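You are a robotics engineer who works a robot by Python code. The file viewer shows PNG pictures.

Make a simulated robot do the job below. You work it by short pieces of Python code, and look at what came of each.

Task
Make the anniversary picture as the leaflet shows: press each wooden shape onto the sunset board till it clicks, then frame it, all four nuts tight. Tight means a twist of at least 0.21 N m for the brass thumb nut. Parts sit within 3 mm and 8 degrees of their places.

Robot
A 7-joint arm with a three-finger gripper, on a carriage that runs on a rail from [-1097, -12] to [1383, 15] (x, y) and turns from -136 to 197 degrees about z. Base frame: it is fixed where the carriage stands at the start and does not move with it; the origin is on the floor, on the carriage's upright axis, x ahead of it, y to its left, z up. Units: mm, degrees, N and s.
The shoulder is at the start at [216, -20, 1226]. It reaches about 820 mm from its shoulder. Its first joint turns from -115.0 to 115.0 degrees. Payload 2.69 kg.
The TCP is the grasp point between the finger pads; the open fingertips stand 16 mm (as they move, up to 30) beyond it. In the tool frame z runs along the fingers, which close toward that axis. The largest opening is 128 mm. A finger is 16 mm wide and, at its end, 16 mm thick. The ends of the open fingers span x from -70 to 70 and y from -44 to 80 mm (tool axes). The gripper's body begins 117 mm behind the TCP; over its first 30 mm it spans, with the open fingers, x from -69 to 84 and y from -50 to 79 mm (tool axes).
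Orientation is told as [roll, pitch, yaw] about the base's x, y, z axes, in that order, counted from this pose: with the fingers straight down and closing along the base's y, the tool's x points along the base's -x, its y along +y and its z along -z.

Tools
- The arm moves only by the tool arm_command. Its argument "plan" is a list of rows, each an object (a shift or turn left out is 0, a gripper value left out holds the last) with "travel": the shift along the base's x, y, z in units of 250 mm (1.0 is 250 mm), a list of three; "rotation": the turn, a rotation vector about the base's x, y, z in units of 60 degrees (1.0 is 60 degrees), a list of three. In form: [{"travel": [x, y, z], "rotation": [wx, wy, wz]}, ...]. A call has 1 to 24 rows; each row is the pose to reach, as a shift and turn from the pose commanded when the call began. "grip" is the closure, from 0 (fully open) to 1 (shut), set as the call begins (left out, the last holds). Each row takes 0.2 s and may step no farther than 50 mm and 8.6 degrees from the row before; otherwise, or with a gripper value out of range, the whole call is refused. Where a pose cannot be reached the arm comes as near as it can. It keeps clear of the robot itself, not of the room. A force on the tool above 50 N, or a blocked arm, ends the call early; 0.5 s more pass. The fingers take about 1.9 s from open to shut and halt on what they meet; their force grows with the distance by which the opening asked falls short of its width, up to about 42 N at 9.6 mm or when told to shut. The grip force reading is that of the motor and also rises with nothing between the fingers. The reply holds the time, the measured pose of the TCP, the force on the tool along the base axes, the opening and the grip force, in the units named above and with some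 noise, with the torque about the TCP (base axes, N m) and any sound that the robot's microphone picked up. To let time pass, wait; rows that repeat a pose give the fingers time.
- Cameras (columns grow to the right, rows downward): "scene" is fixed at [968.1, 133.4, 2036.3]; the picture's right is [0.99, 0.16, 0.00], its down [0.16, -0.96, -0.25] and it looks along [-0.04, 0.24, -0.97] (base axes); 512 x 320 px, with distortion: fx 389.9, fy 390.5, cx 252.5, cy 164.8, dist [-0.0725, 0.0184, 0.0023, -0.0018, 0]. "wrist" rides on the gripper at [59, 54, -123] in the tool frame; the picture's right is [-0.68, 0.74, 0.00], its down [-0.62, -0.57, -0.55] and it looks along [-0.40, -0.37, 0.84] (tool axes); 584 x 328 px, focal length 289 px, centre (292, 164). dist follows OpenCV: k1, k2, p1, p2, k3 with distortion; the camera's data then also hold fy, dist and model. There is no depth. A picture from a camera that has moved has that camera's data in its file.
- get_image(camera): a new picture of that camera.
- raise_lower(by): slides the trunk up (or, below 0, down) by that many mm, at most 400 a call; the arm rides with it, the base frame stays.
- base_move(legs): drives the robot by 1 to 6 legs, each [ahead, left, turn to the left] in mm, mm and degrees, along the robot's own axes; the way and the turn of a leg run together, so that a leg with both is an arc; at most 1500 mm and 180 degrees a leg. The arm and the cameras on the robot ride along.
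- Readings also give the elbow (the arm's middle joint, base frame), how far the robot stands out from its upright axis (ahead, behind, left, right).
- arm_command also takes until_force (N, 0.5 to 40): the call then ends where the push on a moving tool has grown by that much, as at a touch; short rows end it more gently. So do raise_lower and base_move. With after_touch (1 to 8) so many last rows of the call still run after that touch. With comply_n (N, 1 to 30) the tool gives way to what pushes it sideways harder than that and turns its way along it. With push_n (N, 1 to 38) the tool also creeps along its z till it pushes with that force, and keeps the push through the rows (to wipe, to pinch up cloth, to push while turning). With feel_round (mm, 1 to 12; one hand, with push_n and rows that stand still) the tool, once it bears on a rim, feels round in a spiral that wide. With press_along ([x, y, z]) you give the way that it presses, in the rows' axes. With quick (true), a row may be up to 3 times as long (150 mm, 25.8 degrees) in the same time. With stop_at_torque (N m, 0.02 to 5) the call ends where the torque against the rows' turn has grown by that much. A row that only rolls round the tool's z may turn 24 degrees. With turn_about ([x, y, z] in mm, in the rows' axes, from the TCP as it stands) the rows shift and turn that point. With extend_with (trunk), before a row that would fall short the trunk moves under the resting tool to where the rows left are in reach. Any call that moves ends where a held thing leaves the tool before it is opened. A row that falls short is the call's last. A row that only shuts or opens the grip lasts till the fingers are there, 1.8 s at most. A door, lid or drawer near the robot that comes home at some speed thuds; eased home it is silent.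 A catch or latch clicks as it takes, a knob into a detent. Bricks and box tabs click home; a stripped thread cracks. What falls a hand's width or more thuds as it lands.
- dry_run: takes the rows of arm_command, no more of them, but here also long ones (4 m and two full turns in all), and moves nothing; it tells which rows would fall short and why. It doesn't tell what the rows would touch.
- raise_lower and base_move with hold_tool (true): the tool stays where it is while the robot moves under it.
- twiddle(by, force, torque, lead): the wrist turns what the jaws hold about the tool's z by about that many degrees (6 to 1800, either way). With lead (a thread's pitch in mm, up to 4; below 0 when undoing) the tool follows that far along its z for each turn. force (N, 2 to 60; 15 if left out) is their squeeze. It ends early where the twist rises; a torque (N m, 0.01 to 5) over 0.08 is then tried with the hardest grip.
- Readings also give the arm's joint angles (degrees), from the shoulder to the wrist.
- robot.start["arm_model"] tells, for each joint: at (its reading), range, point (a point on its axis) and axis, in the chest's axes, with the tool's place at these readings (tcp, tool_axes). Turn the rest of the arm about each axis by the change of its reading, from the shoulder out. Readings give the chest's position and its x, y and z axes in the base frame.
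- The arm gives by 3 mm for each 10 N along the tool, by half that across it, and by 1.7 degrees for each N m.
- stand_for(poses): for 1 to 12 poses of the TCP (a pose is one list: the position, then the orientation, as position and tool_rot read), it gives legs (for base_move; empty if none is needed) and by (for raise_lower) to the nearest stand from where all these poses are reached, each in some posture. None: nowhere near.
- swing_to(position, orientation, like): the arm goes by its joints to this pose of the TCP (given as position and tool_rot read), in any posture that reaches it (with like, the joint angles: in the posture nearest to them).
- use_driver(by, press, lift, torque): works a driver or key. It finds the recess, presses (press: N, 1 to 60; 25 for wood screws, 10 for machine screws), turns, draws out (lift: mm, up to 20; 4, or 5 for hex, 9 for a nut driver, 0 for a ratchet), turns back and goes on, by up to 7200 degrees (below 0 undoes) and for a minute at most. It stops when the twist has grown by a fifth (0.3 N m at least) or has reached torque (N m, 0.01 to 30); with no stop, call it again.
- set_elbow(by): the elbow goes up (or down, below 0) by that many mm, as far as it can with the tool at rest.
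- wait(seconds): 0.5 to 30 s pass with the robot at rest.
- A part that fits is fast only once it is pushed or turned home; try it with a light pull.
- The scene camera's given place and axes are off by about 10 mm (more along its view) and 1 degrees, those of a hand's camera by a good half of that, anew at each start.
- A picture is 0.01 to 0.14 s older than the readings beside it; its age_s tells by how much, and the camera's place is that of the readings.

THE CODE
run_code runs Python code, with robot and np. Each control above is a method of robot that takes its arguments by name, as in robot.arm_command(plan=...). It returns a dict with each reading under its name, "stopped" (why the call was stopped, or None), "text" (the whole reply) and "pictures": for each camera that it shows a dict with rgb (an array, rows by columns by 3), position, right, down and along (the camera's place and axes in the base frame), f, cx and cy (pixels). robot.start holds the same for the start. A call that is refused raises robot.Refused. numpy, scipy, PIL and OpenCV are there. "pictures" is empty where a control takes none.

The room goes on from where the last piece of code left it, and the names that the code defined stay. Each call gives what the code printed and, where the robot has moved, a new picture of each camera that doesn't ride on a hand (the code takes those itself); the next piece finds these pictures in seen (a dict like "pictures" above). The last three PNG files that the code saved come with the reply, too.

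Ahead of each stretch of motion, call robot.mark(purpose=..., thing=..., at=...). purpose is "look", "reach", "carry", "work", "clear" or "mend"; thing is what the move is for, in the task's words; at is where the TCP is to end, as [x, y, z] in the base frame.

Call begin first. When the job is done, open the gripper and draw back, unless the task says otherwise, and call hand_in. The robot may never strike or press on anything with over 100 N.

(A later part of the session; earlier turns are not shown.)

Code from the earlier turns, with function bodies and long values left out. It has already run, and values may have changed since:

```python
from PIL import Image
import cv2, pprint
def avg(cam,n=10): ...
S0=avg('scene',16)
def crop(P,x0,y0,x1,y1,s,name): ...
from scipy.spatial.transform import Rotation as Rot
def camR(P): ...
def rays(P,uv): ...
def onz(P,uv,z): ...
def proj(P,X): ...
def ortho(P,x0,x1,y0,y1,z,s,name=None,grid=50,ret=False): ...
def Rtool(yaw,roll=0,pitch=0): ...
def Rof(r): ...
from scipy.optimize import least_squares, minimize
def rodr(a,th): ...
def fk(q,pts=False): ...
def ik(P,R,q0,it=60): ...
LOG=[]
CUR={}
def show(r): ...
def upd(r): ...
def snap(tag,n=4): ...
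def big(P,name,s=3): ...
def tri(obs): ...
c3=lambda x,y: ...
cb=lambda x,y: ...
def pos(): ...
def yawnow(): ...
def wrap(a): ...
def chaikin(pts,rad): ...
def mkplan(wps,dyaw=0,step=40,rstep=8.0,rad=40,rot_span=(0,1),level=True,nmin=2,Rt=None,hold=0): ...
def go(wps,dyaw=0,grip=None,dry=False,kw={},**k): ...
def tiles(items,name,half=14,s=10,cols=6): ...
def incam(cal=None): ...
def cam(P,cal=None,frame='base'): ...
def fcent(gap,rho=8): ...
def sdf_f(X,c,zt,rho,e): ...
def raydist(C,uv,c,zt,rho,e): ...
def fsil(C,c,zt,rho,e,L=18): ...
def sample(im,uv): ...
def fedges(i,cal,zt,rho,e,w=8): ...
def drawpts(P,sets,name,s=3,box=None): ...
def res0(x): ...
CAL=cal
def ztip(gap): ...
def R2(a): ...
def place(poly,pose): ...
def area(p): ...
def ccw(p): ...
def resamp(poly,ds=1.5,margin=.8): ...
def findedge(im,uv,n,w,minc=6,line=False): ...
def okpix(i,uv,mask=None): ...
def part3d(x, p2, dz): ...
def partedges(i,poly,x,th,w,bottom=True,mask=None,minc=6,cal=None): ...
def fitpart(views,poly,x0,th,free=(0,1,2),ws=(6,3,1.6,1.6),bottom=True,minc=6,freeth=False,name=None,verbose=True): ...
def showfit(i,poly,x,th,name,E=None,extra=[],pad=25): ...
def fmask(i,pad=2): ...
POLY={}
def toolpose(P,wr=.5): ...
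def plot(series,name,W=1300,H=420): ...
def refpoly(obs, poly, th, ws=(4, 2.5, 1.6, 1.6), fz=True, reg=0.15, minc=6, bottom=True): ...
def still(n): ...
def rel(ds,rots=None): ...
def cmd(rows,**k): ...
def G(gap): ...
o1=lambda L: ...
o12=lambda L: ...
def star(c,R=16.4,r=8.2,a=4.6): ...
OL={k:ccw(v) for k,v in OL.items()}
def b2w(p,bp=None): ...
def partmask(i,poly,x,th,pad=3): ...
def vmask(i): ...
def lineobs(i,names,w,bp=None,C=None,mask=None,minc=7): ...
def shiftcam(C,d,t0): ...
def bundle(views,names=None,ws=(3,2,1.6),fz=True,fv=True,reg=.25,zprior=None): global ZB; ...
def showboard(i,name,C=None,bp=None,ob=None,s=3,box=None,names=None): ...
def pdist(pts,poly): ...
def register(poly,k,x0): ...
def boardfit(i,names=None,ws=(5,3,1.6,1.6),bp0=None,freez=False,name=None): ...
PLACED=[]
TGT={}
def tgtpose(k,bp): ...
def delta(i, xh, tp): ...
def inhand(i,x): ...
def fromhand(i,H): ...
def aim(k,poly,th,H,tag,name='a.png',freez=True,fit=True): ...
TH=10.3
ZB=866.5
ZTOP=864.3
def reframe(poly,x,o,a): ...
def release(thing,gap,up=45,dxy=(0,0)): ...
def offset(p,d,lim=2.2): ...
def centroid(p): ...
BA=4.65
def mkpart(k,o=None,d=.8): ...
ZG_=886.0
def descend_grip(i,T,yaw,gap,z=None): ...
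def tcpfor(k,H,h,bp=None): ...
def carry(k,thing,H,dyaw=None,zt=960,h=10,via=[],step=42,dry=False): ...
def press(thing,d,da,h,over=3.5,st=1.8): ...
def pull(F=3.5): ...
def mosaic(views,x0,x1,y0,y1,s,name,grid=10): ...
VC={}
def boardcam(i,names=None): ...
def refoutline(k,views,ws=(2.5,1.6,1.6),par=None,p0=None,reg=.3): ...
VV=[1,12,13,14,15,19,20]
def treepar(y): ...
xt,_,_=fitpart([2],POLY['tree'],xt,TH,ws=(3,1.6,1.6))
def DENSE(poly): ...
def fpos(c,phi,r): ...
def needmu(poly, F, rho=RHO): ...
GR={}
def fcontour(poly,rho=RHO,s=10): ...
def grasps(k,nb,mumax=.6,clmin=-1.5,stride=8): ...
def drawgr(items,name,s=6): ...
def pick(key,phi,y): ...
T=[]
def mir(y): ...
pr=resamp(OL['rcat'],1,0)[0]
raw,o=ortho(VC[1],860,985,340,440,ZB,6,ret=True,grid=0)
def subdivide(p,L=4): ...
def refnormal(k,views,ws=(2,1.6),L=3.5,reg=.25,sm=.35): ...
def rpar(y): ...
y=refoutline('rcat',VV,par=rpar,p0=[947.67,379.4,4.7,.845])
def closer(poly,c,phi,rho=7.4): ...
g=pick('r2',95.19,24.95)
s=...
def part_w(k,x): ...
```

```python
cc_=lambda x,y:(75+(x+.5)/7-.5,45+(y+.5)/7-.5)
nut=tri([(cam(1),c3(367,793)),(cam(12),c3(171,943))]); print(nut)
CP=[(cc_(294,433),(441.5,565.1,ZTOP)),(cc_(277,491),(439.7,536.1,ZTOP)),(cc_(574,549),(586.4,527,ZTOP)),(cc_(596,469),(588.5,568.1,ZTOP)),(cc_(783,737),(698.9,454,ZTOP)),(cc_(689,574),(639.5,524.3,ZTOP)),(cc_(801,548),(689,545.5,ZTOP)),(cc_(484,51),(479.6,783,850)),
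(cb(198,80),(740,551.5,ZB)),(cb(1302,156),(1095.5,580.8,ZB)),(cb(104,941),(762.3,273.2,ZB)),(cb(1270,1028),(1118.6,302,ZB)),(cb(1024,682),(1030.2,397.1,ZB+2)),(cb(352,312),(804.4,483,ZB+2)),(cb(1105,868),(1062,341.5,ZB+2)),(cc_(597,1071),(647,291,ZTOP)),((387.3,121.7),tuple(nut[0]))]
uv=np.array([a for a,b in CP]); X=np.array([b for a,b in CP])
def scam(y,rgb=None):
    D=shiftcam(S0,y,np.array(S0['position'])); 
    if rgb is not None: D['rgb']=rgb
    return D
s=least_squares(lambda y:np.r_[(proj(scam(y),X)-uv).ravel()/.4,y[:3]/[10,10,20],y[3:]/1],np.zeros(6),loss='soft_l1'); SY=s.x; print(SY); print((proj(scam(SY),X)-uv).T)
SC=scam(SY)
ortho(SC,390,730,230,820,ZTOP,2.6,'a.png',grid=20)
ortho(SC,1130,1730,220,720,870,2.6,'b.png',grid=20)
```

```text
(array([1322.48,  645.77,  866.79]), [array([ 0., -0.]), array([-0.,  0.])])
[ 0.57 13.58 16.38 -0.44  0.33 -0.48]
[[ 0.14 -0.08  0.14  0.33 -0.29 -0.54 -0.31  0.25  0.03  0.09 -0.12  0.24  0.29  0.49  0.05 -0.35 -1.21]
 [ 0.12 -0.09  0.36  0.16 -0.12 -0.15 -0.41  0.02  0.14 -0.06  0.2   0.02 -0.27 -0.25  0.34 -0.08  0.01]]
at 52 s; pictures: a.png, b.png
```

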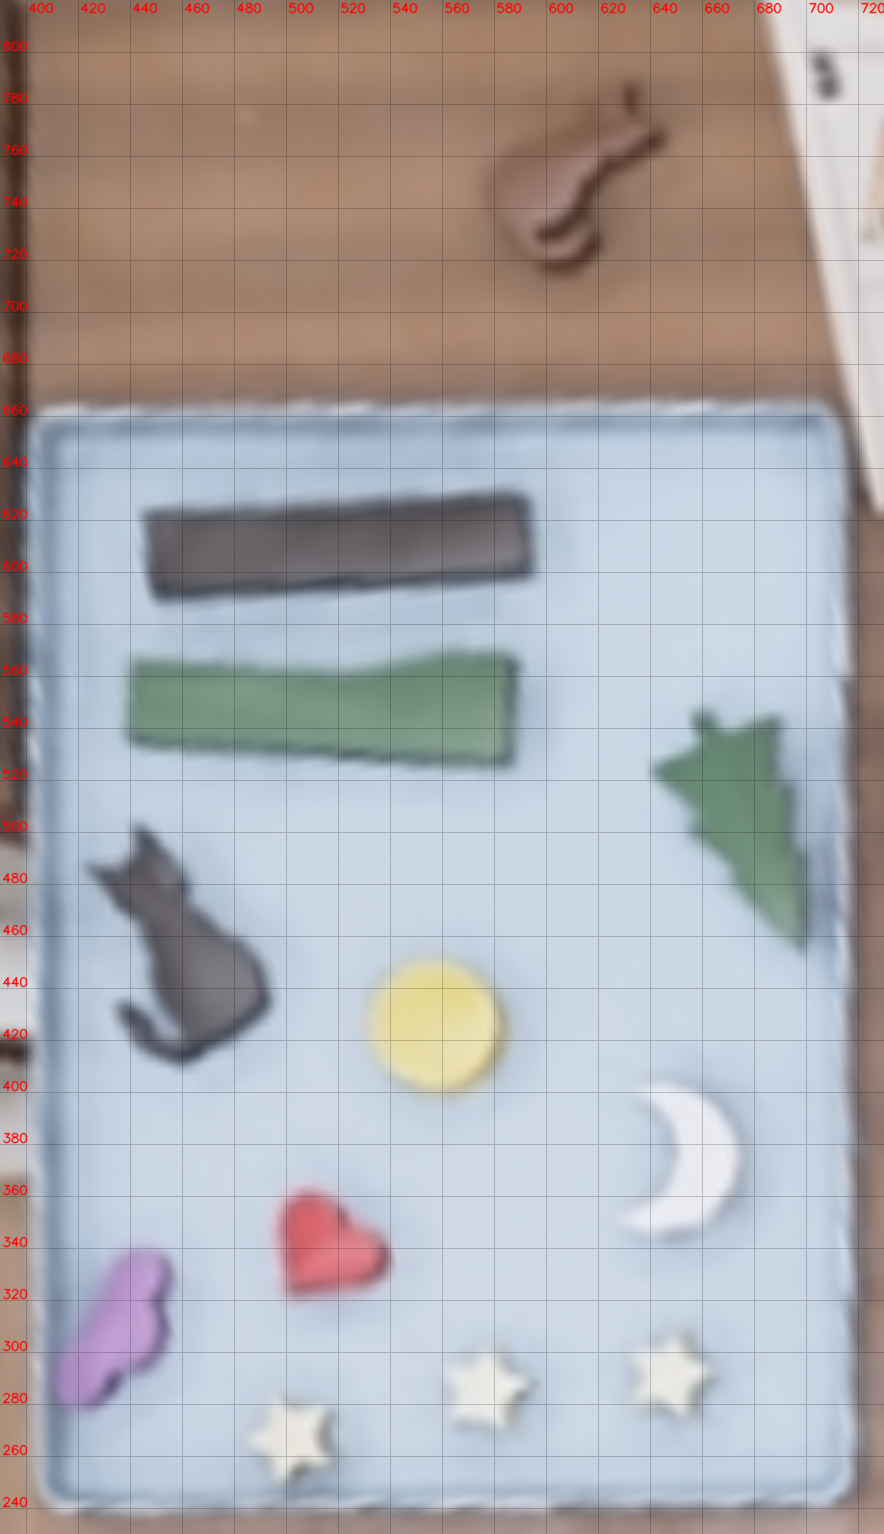

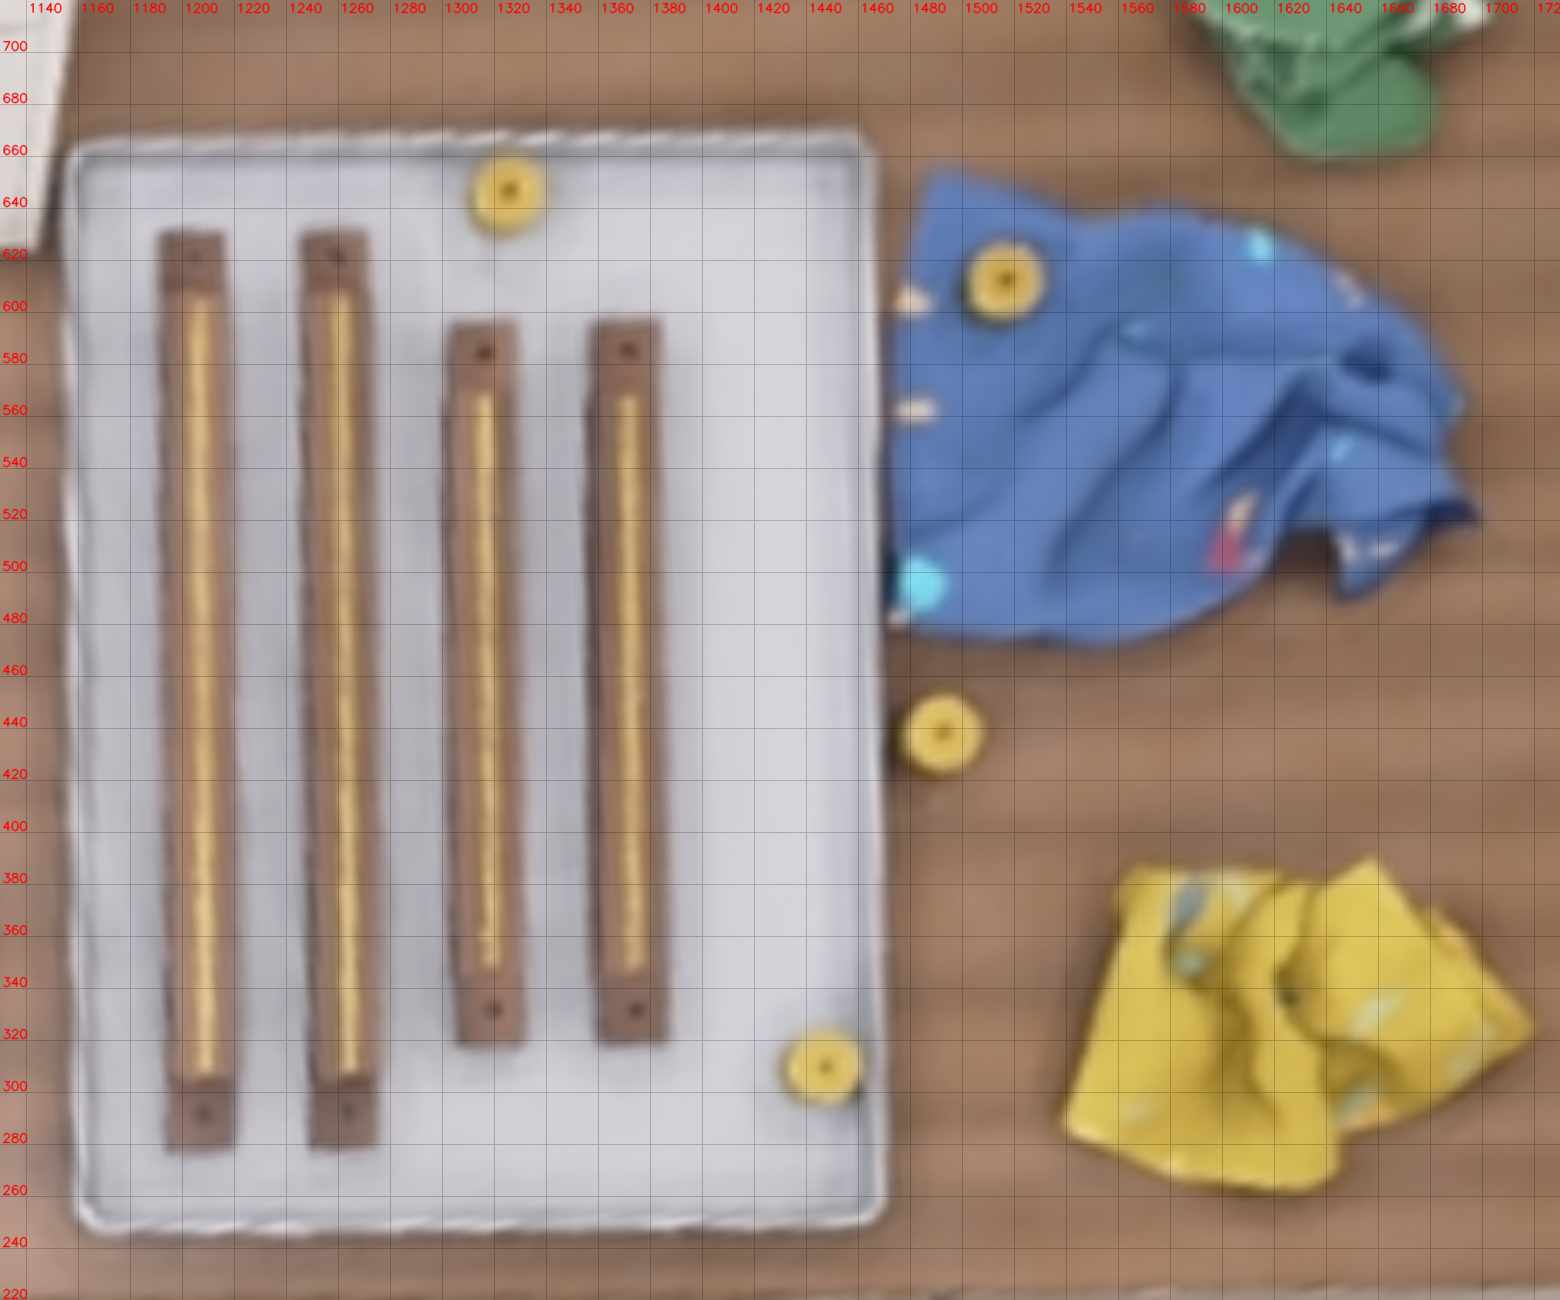

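```python
_cam=cam; _fmask=fmask; SV={}
def cam(P,cal=None,frame='base'):
    if isinstance(P,str): return SV[P]
    return _cam(P,cal,frame)
def fmask(i,pad=2):
    if isinstance(i,str): return np.zeros((328,584),bool)
    return _fmask(i,pad)
SV['S']=SC
XP={}
for k,x0 in (('bcat',[461,447,38,ZTOP]),('rcat',[603,750,-52,860.5]),('sun',[557,426,0,ZTOP]),('heart',[514,340,-37,ZTOP]),('cloud',[435,308,-122,ZTOP]),('sA',[503,266,30,ZTOP]),('sB',[577,286,-15,ZTOP]),('sC',[648,291,-18,ZTOP]),('tree',xt)):
    pl=POLY['star1'] if k[0]=='s' and k!='sun' else POLY[k]
    print(k,end=' '); XP[k],_,_=fitpart(['S'],pl,x0,TH,ws=(1.6,1.6,1.2),bottom=False,minc=4,free=(0,1) if k=='sun' else (0,1,2))
XP['tree']=xt
XP['rcat'],_,_=fitpart([2,4,5,6,17],POLY['rcat'],XP['rcat'],TH,free=(0,1,2,3),ws=(4,2,1.6),minc=8)
raw,o=ortho(SC,390,730,230,820,ZTOP,2.6,ret=True,grid=0)
for k,x in XP.items():
    pl=POLY['star1'] if k[0]=='s' and k!='sun' else POLY[k]
    cv2.polylines(o,[((place(pl,x)-[390,820])*[2.6,-2.6]*16).astype(np.int32)],True,(255,0,0),1,cv2.LINE_AA,4)
Image.fromarray(o).save('a.png'); showfit(4,POLY['rcat'],XP['rcat'],TH,'b.png')
TRAY=np.array([[407.5,244],[717,247],[713.5,661.5],[404,658]])
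def room(k,x,g,rs,others=()):
    pl=POLY['star1'] if k in('sA','sB','sC') else POLY[k]
    for r in rs:
        F=place(fpos(g[1:3],g[0],r),x)
        print('r %.1f gap %.1f'%(r,2*r-16.3),'self',pdist(F,place(pl,x))-8,'wall',-pdist(F,TRAY)-8,'others',[np.round((pdist(F,place(POLY['star1'] if q in('sA','sB','sC') else POLY[q],XP[q]))-8).min(),1) for q in others])
g=pick('b1',63.49,13); print(g); room('bcat',XP['bcat'],g,(32,34,35,36,38),['sun'])
```

```text
bcat fit [459.31 453.29  38.67 864.3    0.     0.  ] th 10.30 n 87 med 0.09 sd [0.29 0.35 0.52]
rcat fit [603.05 756.52 -54.41 860.5    0.     0.  ] th 10.30 n 65 med 0.10 sd [0.49 0.38 1.09]
sun fit [556.9  425.67   0.   864.3    0.     0.  ] th 10.30 n 63 med 0.05 sd [0.3  0.31]
heart fit [514.42 340.44 -40.07 864.3    0.     0.  ] th 10.30 n 35 med 0.07 sd [0.37 0.55 2.23]
cloud fit [ 432.62  309.19 -119.7   864.3     0.      0.  ] th 10.30 n 44 med 0.13 sd [0.54 0.65 1.6 ]
sA fit [500.8  267.38  23.73 864.3    0.     0.  ] th 10.30 n 30 med 0.09 sd [0.49 0.46 1.98]
sB fit [575.06 285.77 -10.75 864.3    0.     0.  ] th 10.30 n 30 med 0.08 sd [0.46 0.44 1.79]
sC fit [646.8  291.58 -16.54 864.3    0.     0.  ] th 10.30 n 29 med 0.05 sd [0.45 0.46 1.83]
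tree fit [674.96 506.65 203.16 864.3    0.     0.  ] th 10.30 n 49 med 0.07 sd [0.87 0.48 1.04]
fit [605.32 757.07 -57.   858.56   0.     0.  ] th 10.30 n 664 med 0.29 sd [0.08 0.23 0.16 0.19]
[63.54 12.65 13.28 29.28 17.08  0.2 ]
r 32.0 gap 47.7 self [0.43 2.01 0.86] wall [40.81 23.43 77.7 ] others [np.float64(42.9)]
r 34.0 gap 51.7 self [1.34 3.84 1.98] wall [40.41 21.94 79.6 ] others [np.float64(40.9)]
r 35.0 gap 53.7 self [1.8  4.55 2.58] wall [40.2  21.19 80.55] others [np.float64(39.9)]
r 36.0 gap 55.7 self [2.26 4.5  3.18] wall [40.   20.45 81.5 ] others [np.float64(39.0)]
r 38.0 gap 59.7 self [3.27 3.74 4.38] wall [39.59 18.95 83.4 ] others [np.float64(37.0)]
at 52 s; pictures: a.png, b.png
```

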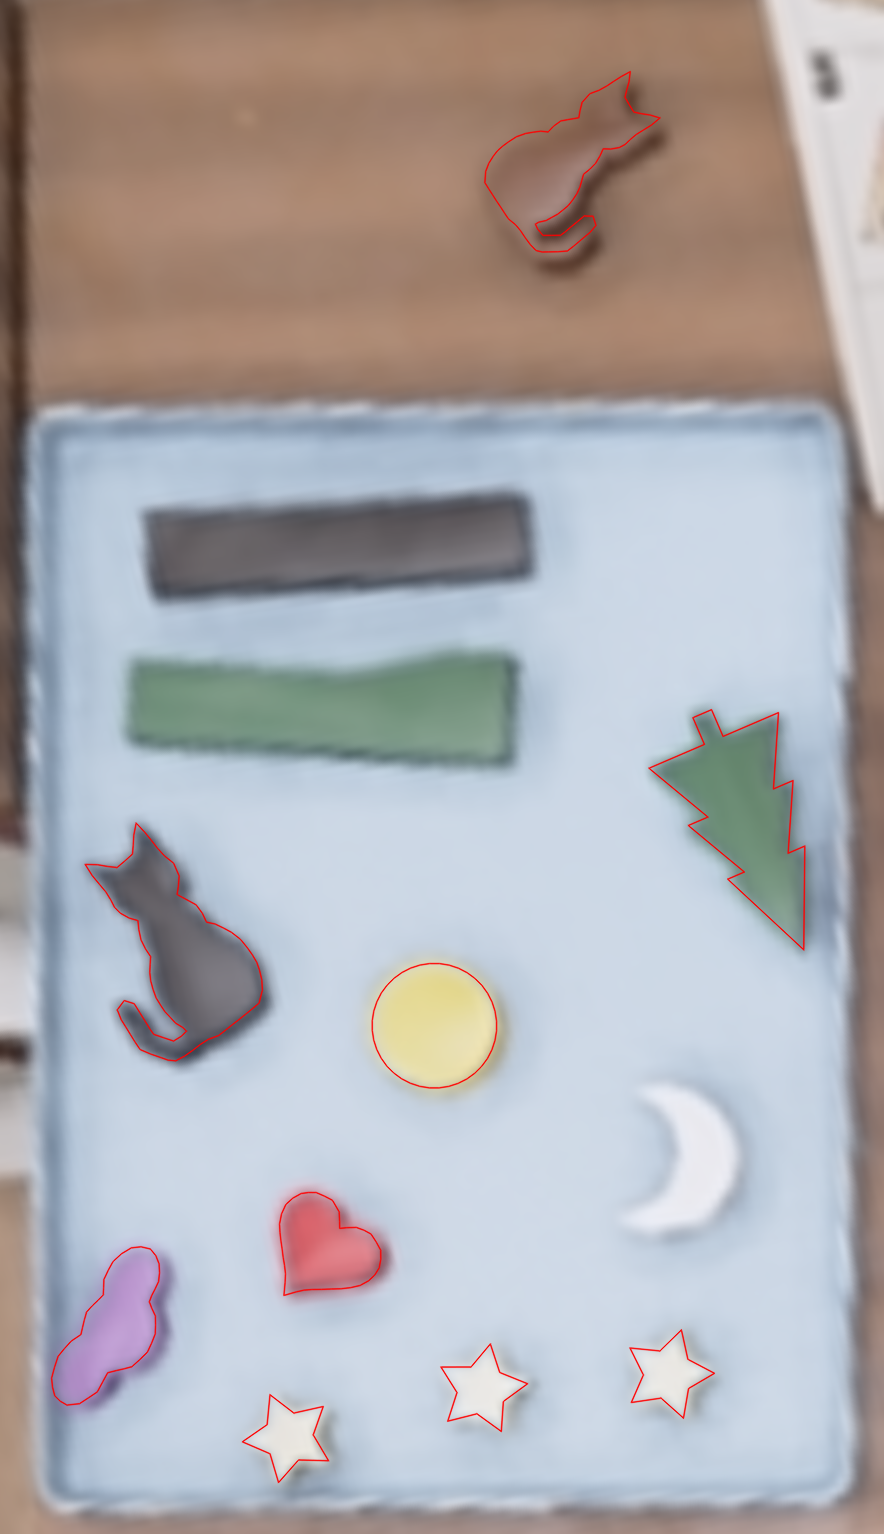

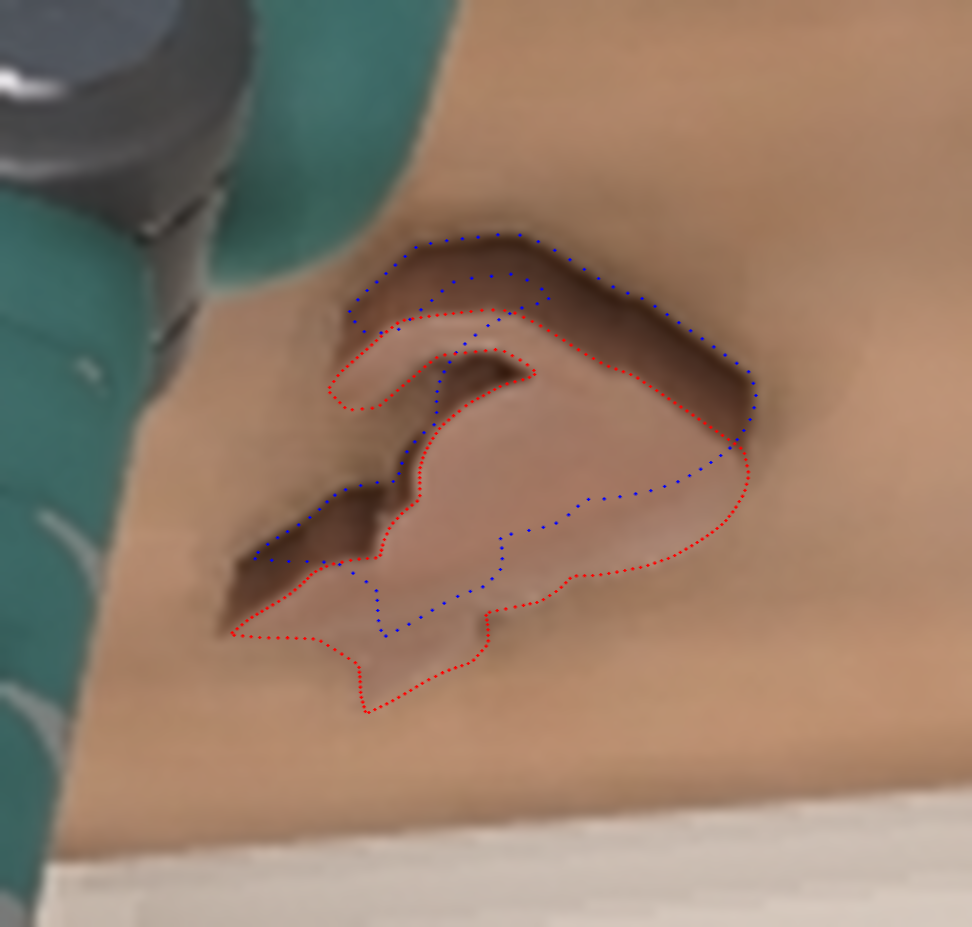

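```python
def PL(k): return POLY['star1'] if k in('sA','sB','sC') else POLY[k]
def gpose(x,g,ynear):
    T=place(np.array([g[1:3]]),x)[0]; y=g[0]+x[2]-90; return T, ynear+((y-ynear+60)%120-60)
def reach(k,thing,g,ynear,gap=None,zt=962,zh=910,via=[],dyaw=None,shift=(0,0),dry=False):
    T,yaw=gpose(XP[k],g,ynear); T=T+shift; p=pos(); dy=wrap(yaw-yawnow()) if dyaw is None else dyaw+wrap(yaw-yawnow()-dyaw)
    u=(T-p[:2])/np.linalg.norm(T-p[:2])
    wp=[np.r_[p[:2]+u*12,zt]]+via+[np.r_[T-u*8,zt],np.r_[T,zh]]
    ka=dict(step=42,rad=45,rot_span=(0,.93),hold=1)
    rows=mkplan(wp,dy,**ka); txt=robot.dry_run(plan=rows[:24])['text']; print('to',T,yaw,dy,len(rows),txt)
    if dry or 'every row' not in txt: return None
    robot.mark(purpose='reach',thing=thing,at=[T[0],T[1],ZG_])
    r=go(wp,dy,grip=None if gap is None else G(gap),**ka)
    P=snap('above '+k,3); i=len(LOG)-1
    XP[k],_,_=fitpart([i],PL(k),XP[k],TH,name='b.png',free=(0,1) if k=='sun' else (0,1,2)); big(P,'a.png',2); return i
g=pick('b1',63.49,13)
r=release('green ground strip',60,40)
i=reach('bcat','black cat',g,131)
```

```text
t=53.3 pos [1014.2, 330.6, 941.9] rot [0.4, 0.0, 124.9] F [0.4, 0.6, 0.2] M [-0.02, 0.03, 0.02] gap 59.6 gf 0.0 q [92.8, -57.2, 43.1, 118.3, -5.6, 22.0, -75.3]  
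   >> joints allow a turn about the tool's z of: [250.0, -90.0]
to [460.89 471.57] 132.20930144560904 7.309301445609037 18 every row is in reach
t=57.2 pos [459.7, 471.8, 909.6] rot [-0.3, 0.3, 132.1] F [0.0, 0.6, -0.8] M [-0.02, 0.03, 0.01] gap 59.6 gf 0.0 q [35.4, -82.3, 57.4, 92.6, -9.7, 35.2, -3.0]  
   >> joints allow a turn about the tool's z of: [180.0, -170.0]
snap 21 above bcat [ 458.9  390.3 1033.4] [0. 0. 0.]
fit [461.42 452.34  37.83 864.3    0.     0.  ] th 10.30 n 123 med 0.22 sd [0.06 0.06 0.12]
at 57 s; pictures: scene, b.png, a.png
```

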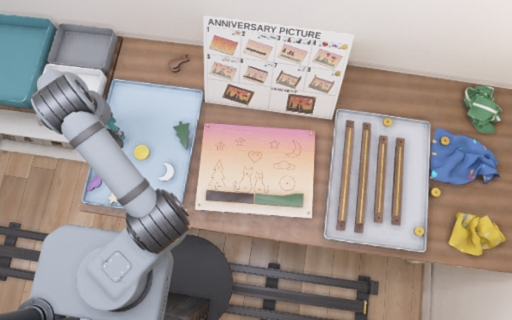

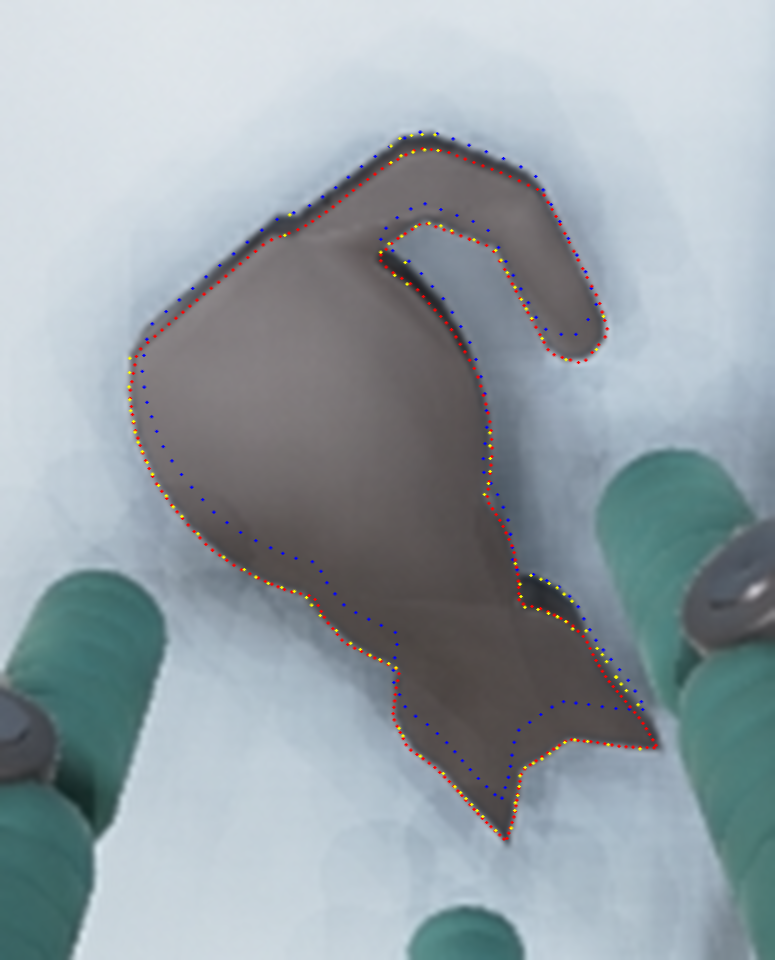

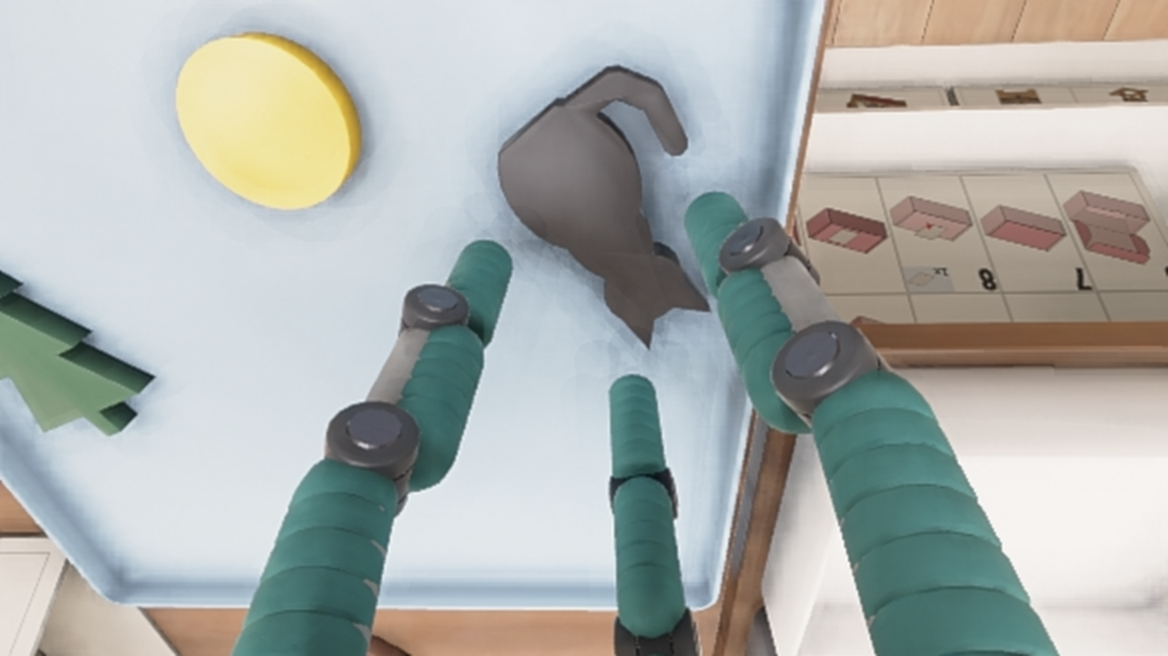

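```python
def grab(k,i,g,z=None,sq=13,shift=(0,0)):
    T,yaw=gpose(XP[k],g,yawnow())
    r=descend_grip(i,T+shift,yaw,max(2*g[3]-16.3-sq,0),z)
    P=snap(k+' gripped',3); j=len(LOG)-1
    x,_,_=fitpart([j],PL(k),XP[k],TH,name='b.png',free=(0,1) if k=='sun' else (0,1,2)); H=inhand(j,x)
    t,R=toolpose(P); c=(t[:2]-x[:2])@R2(x[2]); print('H',H[0],'grip centre',c,'phi %.1f'%((yawnow()+90-x[2])%120),'r %.1f'%(CUR['finger_gap']/2+8.15),'planned',g[:4])
    return H
H=grab('bcat',i,g)
```

```text
t=58.4 pos [464.3, 471.5, 885.4] rot [0.1, 0.0, 131.7] F [0.3, -0.8, 0.4] M [-0.02, -0.01, -0.02] gap 59.6 gf 0.1 q [36.2, -82.4, 61.0, 92.0, -7.8, 31.2, -2.8]  
   >> joints allow a turn about the tool's z of: [180.0, -170.0]
t=59.6 pos [464.4, 471.3, 885.5] rot [0.1, 0.0, 131.7] F [-0.3, 0.0, -0.1] M [0.01, 0.02, 0.04] gap 42.2 gf 42.2 q [36.2, -82.4, 61.0, 92.1, -7.7, 31.2, -2.8]  
   >> mean force: [-0.24, 0.28, 0.14]
   >> joints allow a turn about the tool's z of: [180.0, -170.0]
snap 22 bcat gripped [ 463.4  390.7 1008.7] [0. 0. 0.]
fit [462.33 453.13  39.26 864.3    0.     0.  ] th 10.30 n 128 med 0.26 sd [0.06 0.05 0.12]
H [12.77 13.23 21.08] grip centre [12.72 13.3 ] phi 62.4 r 29.2 planned [63.54 12.65 13.28 29.28]
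at 60 s; pictures: scene, b.png
```

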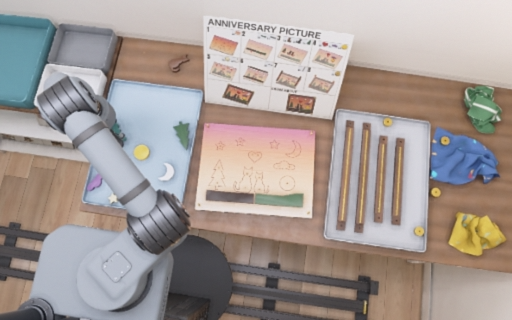

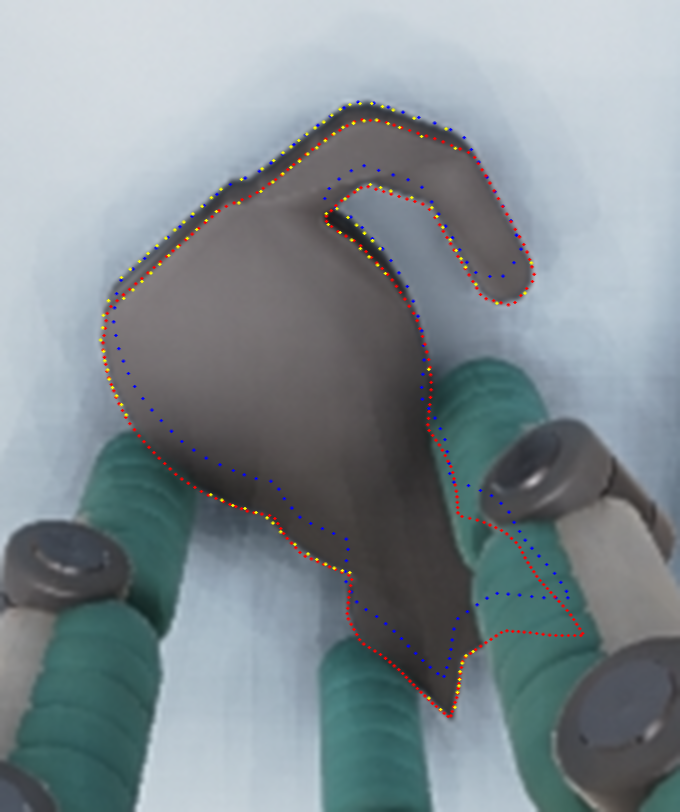

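```python
r=carry('bcat','black cat',H,h=13)
d,da,h,xh,bp=aim('bcat',POLY['bcat'],TH,H,'hover bcat')
```

```text
to [912.29 395.07 910.88] 97.02980359577646 -34.67019640422353
16 every row is in reach
t=63.0 pos [913.0, 395.3, 910.9] rot [-0.1, 0.0, 96.5] F [-0.9, 0.2, -0.3] M [0.04, -0.01, 0.03] gap 42.2 gf 42.0 q [86.1, -69.9, 49.1, 117.7, -3.6, 15.2, -26.2]  
   >> joints allow a turn about the tool's z of: [200.0, -140.0]
snap 23 hover bcat [ 866.9  329.3 1034.7] [0. 0. 0.]
fit [901.36 381.41   4.17 890.01   0.04  -0.11] th 10.30 n 129 med 0.27 sd [0.07 0.04 0.13]
board [-0.72  0.16 -0.06] dz -0.32 n 383 med 0.09 sd [0.03 0.04 0.02 0.05]
AIM d [-1.51 -0.36] da 0.41 height 12.89 tilt [ 0.04 -0.11]
at 63 s; pictures: scene, a.png
```

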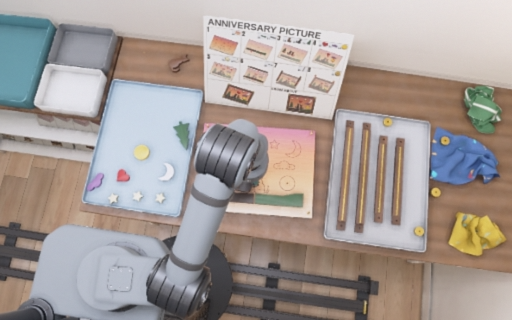

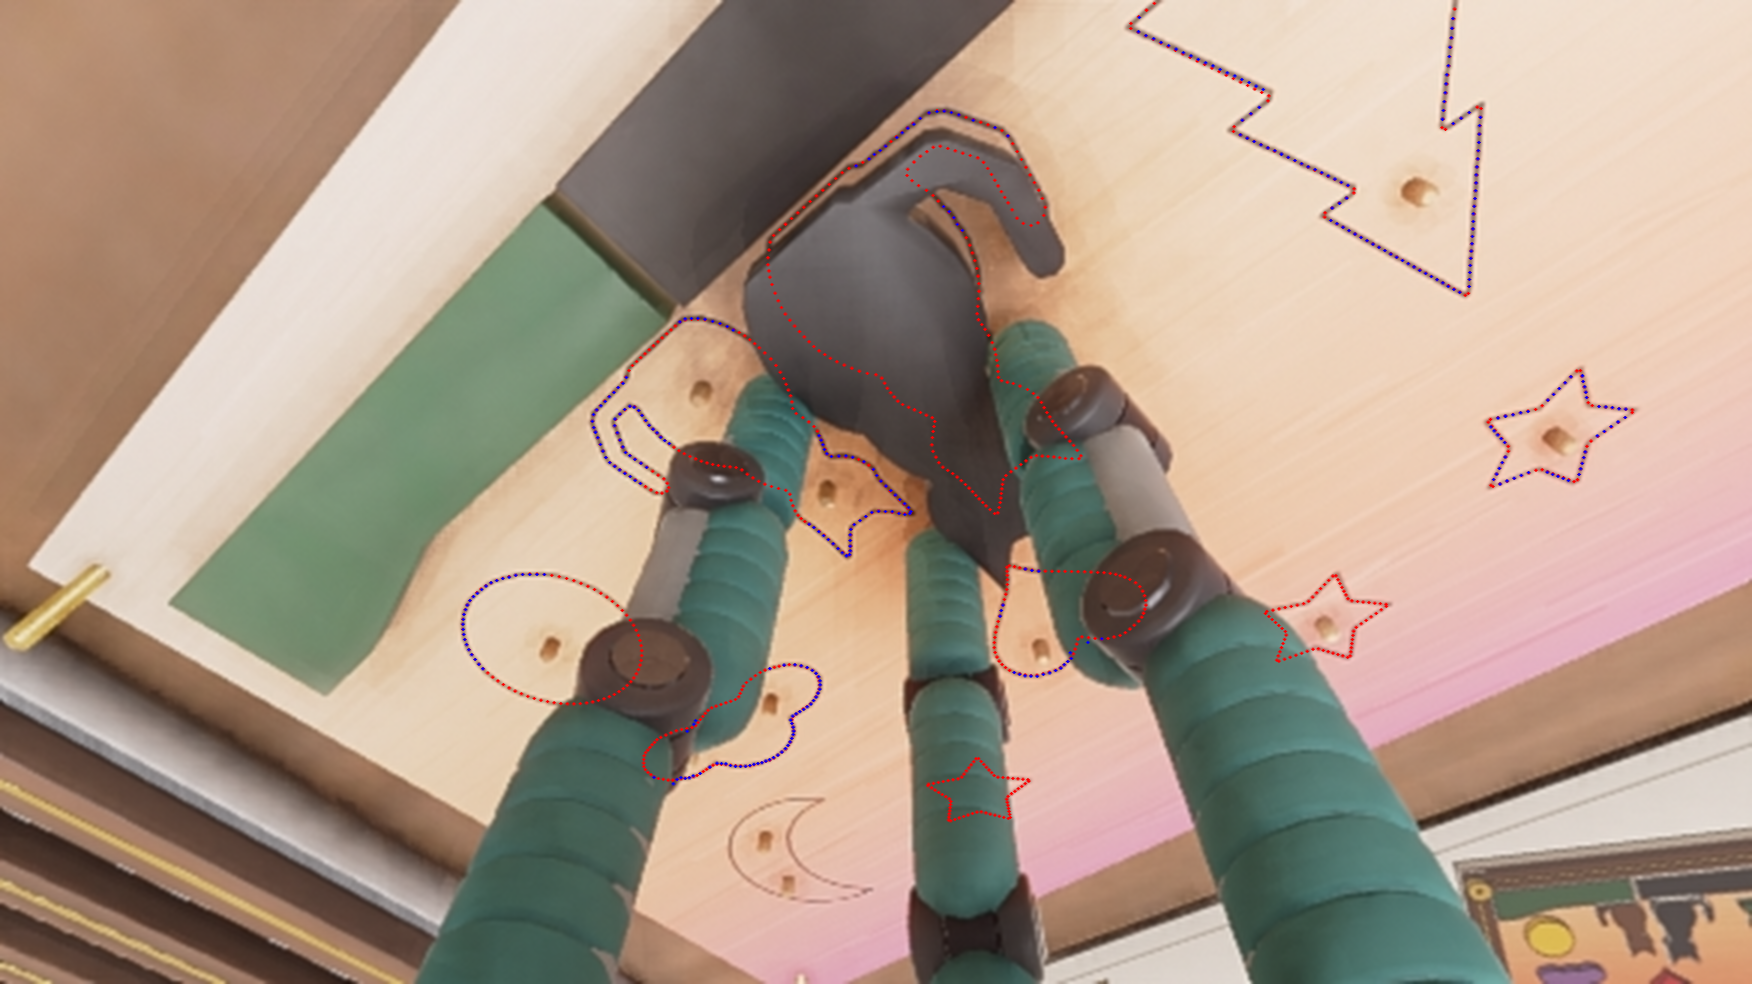

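```python
r=press('black cat',d,da,h)
if 'snap' in r['text']: r=pull(4)
d,da,h,xh,bp=aim('bcat',POLY['bcat'],TH,H,'bcat pressed')
```

```text
t=65.0 pos [910.8, 395.3, 898.3] rot [0.1, 0.0, 96.9] F [4.1, 1.1, 12.7] M [-0.22, 0.11, -0.05] gap 42.2 gf 42.0 q [86.0, -70.0, 51.6, 117.1, -2.8, 13.1, -26.0]  
   >> joints allow a turn about the tool's z of: [360.0, -140.0]
   >> heard: snap
t=65.9 pos [910.8, 395.3, 898.4] rot [0.1, 0.0, 96.9] F [3.3, 1.2, -2.9] M [-0.04, -0.02, -0.07] gap 42.2 gf 42.2 q [86.0, -70.0, 51.5, 117.3, -3.0, 13.0, -25.8]  
   >> mean force: [2.51, 0.33, -2.6]
   >> joints allow a turn about the tool's z of: [200.0, -140.0]
snap 24 bcat pressed [ 866.   328.4 1021.2] [0. 0. 0.]
fit [899.76 380.86   4.48 876.98  -0.04  -0.04] th 10.30 n 130 med 0.28 sd [0.06 0.05 0.13]
board [-0.99 -0.29 -0.16] dz -0.34 n 378 med 0.10 sd [0.02 0.04 0.02 0.05]
AIM d [-0.16 -0.29] da 0.01 height -0.15 tilt [-0.04 -0.04]
at 66 s; pictures: scene, a.png
```

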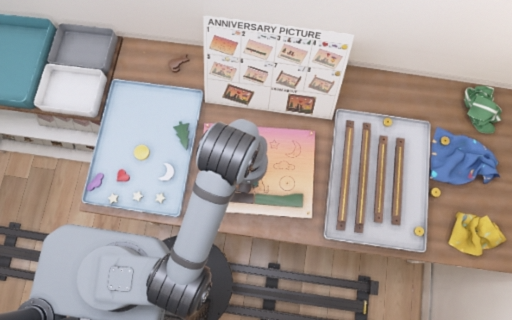

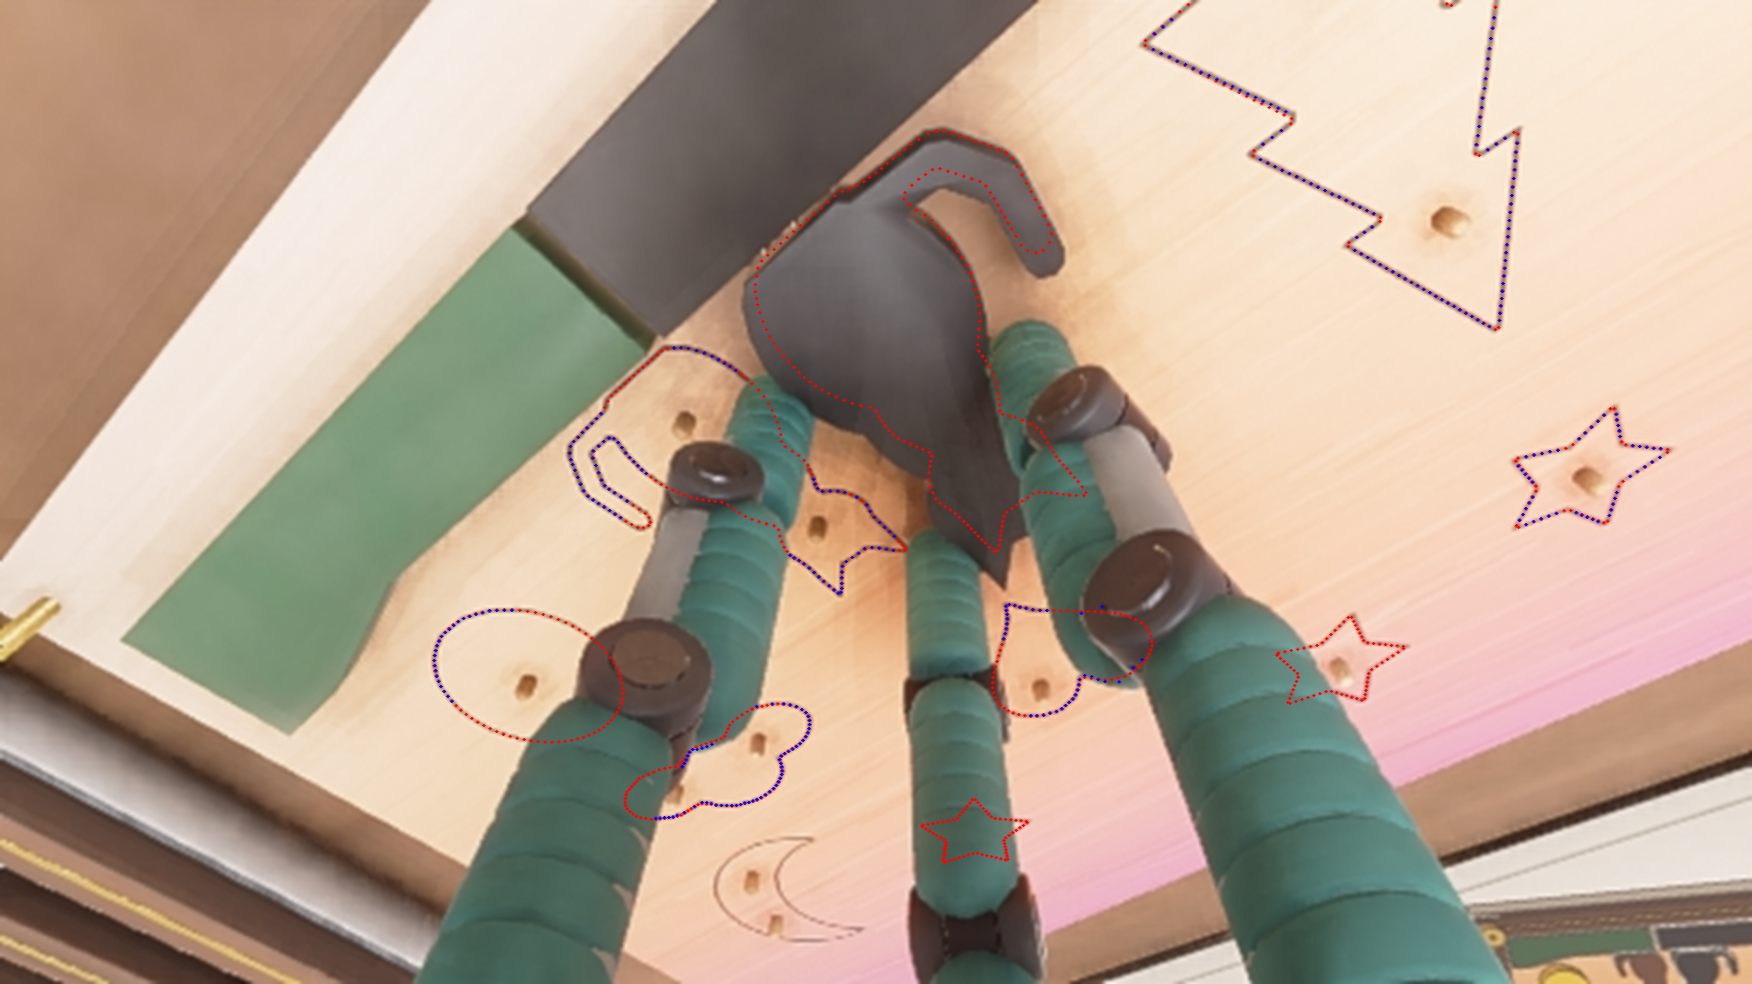

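```python
PLACED.append('bcat')
for j in (23,24): boardcam(j,['sun','heart','rcat','cloud','star1','tree']); VV.append(j)
y=refoutline('rcat',VV,par=rpar,p0=[*TGT['rcat'],.843]); POLY['rcat']=ccw(POLY['bcat']*[-y[3],y[3]]); TGT['rcat']=np.r_[y[:3]]
XP['rcat'][3]=859.5; XP['rcat'],_,_=fitpart([2,4,5,6,17],POLY['rcat'],XP['rcat'],TH,ws=(4,2,1.6),minc=8)
gg=grasps('rcat',['black','green','bcat'],stride=3,clmin=1,mumax=.8); gg[:,4]-=.6; print(gg)
g=gg[np.argmin(gg[:,3])]; T,yaw=gpose(XP['rcat'],g,68); print(T,yaw)
def Rtilt(yaw,a,az=90):
    ax=np.array([np.sin(np.radians(az)),-np.cos(np.radians(az)),0]); return Rot.from_rotvec(ax*np.radians(a)).as_matrix()@Rtool(yaw)
def rowto(P,R): return {'travel':((np.array(P)-pos())/250).tolist(),'rotation':(np.degrees(Rot.from_matrix(R@Rof(CUR).T).as_rotvec())/60).tolist()}
for a in (0,4,6,8,10):
    R=Rtilt(yaw,a); q=R[:,2]*30
    rows=[rowto([900,400,960],Rof(CUR)),rowto([T[0],650,960],Rtilt(yaw,a/2)),rowto(np.r_[T,910]-[0,q[1],0],R),rowto(np.r_[T,881]-[0,q[1],0],R)]
    print(a,robot.dry_run(plan=rows)['text'])
```

```text
board [-0.72  0.15 -0.06] dz -0.33 n 360 med 0.09 sd [0.03 0.04 0.02 0.05]
board [-0.99 -0.29 -0.16] dz -0.34 n 378 med 0.10 sd [0.02 0.04 0.02 0.05]
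rcat n 527 med 0.09 [947.66 379.3    4.74   0.84]
fit [605.06 756.03 -57.24 859.5    0.     0.  ] th 10.30 n 663 med 0.29 sd [0.06 0.06 0.15]
[[116.31  -8.39  27.99  22.93   0.52   0.6 ]
 [114.33  -7.96  28.44  22.56   1.04   0.8 ]
 [ 96.44  -4.48  25.33  19.06   2.5    0.6 ]]
[623.93 773.51] 69.19495985123231
0 would fall short: row 3, 4 (row 3: the arm is stretched; short by 28.0 mm and 0.0 degrees; no clear posture reaches the last pose from here; it does with the tool turned by [14.0, 6.0, 0.0] degrees about the base axes; with extend_with the robot looks for a place from which the rows are in reach)
4 would fall short: row 3, 4 (row 3: the arm is stretched; short by 7.0 mm and 0.0 degrees; no clear posture reaches the last pose from here; it does with the tool turned by [14.0, 6.0, 0.0] degrees about the base axes; with extend_with the robot looks for a place from which the rows are in reach)
6 every row is in reach
8 every row is in reach
10 every row is in reach
at 66 s; pictures: scene
```

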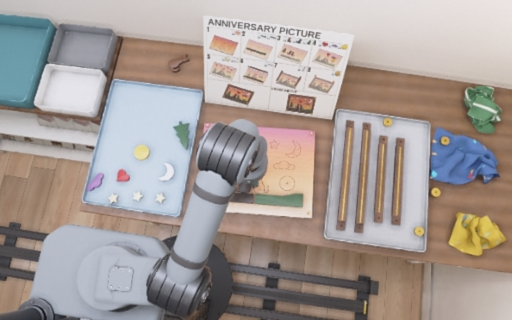

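```python
g=np.array([95.5,-4.5,25.0,19.0,2.4,.1]); T,yaw=gpose(XP['rcat'],g,68)
r=release('black cat',50,40)
R=Rtilt(yaw,6.5); tip=np.r_[T,859.5+16]; Ph=tip-R[:,2]*29.5
p=pos(); wp=[[p[0]-12,p[1]+8,960],[640,600,965],[Ph[0],Ph[1]-25,945],Ph]
rows=mkplan(wp,yaw-yawnow(),step=40,rad=45,Rt=R,rot_span=(0,.75),hold=1); print(len(rows),robot.dry_run(plan=rows)['text'])
robot.mark(purpose='reach',thing='brown cat',at=[T[0],T[1]-3,882])
r=cmd(rows,grip=G(32))
P=snap('above rcat',3); i=len(LOG)-1; big(P,'a.png',2)
x,_,_=fitpart([i],POLY['rcat'],XP['rcat'],TH,name='b.png',minc=4)
x4,_,_=fitpart([i],POLY['rcat'],x,TH,free=(0,1,2,3),minc=4)
def fitfingers(i):
    gap=LOG[i]['read']['finger_gap']; E=fedges(i,CAL,ztip(gap),7.6,2.85,5); C=cam(i,None,'tool')
    s=least_squares(lambda y:np.concatenate([raydist(C,p,c,y[0],7.6,2.85) for c,p in zip(fcent(gap,y[1]),E) if len(p)]),[30,8.2],loss='soft_l1',f_scale=.3,diff_step=1e-3); print('fingers',i,gap,s.x,[len(p) for p in E])
for j in (17,21,i): fitfingers(j)
```

```text
t=67.5 pos [911.1, 394.9, 940.2] rot [0.1, 0.0, 96.9] F [0.3, -0.8, -0.7] M [0.04, 0.04, -0.02] gap 49.4 gf 0.0 q [85.1, -69.0, 43.4, 119.8, -4.6, 19.4, -27.6]  
   >> joints allow a turn about the tool's z of: [200.0, -140.0]
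16 every row is in reach
t=71.2 pos [624.4, 769.7, 903.4] rot [2.5, -6.0, 68.4] F [0.0, -0.5, 0.2] M [-0.04, 0.01, 0.02] gap 31.8 gf 0.1 q [5.8, -11.8, 83.7, 28.7, -20.9, 72.1, 8.6]  
   >> joints allow a turn about the tool's z of: [160.0, -180.0]
snap 25 above rcat [ 552.   718.7 1023.1] [0. 0. 0.]
fit [606.37 755.7  -57.43 859.5    0.     0.  ] th 10.30 n 158 med 0.25 sd [0.05 0.05 0.14]
fit [606.5  755.77 -57.36 858.99   0.     0.  ] th 10.30 n 161 med 0.25 sd [0.11 0.07 0.14 0.35]
fingers 17 57.8 [30.22  8.11] [25, 55, 33]
fingers 21 59.6 [30.04  8.15] [45, 55, 50]
fingers 25 31.8 [29.72  7.84] [42, 53, 49]
at 71 s; pictures: scene, a.png, b.png
```

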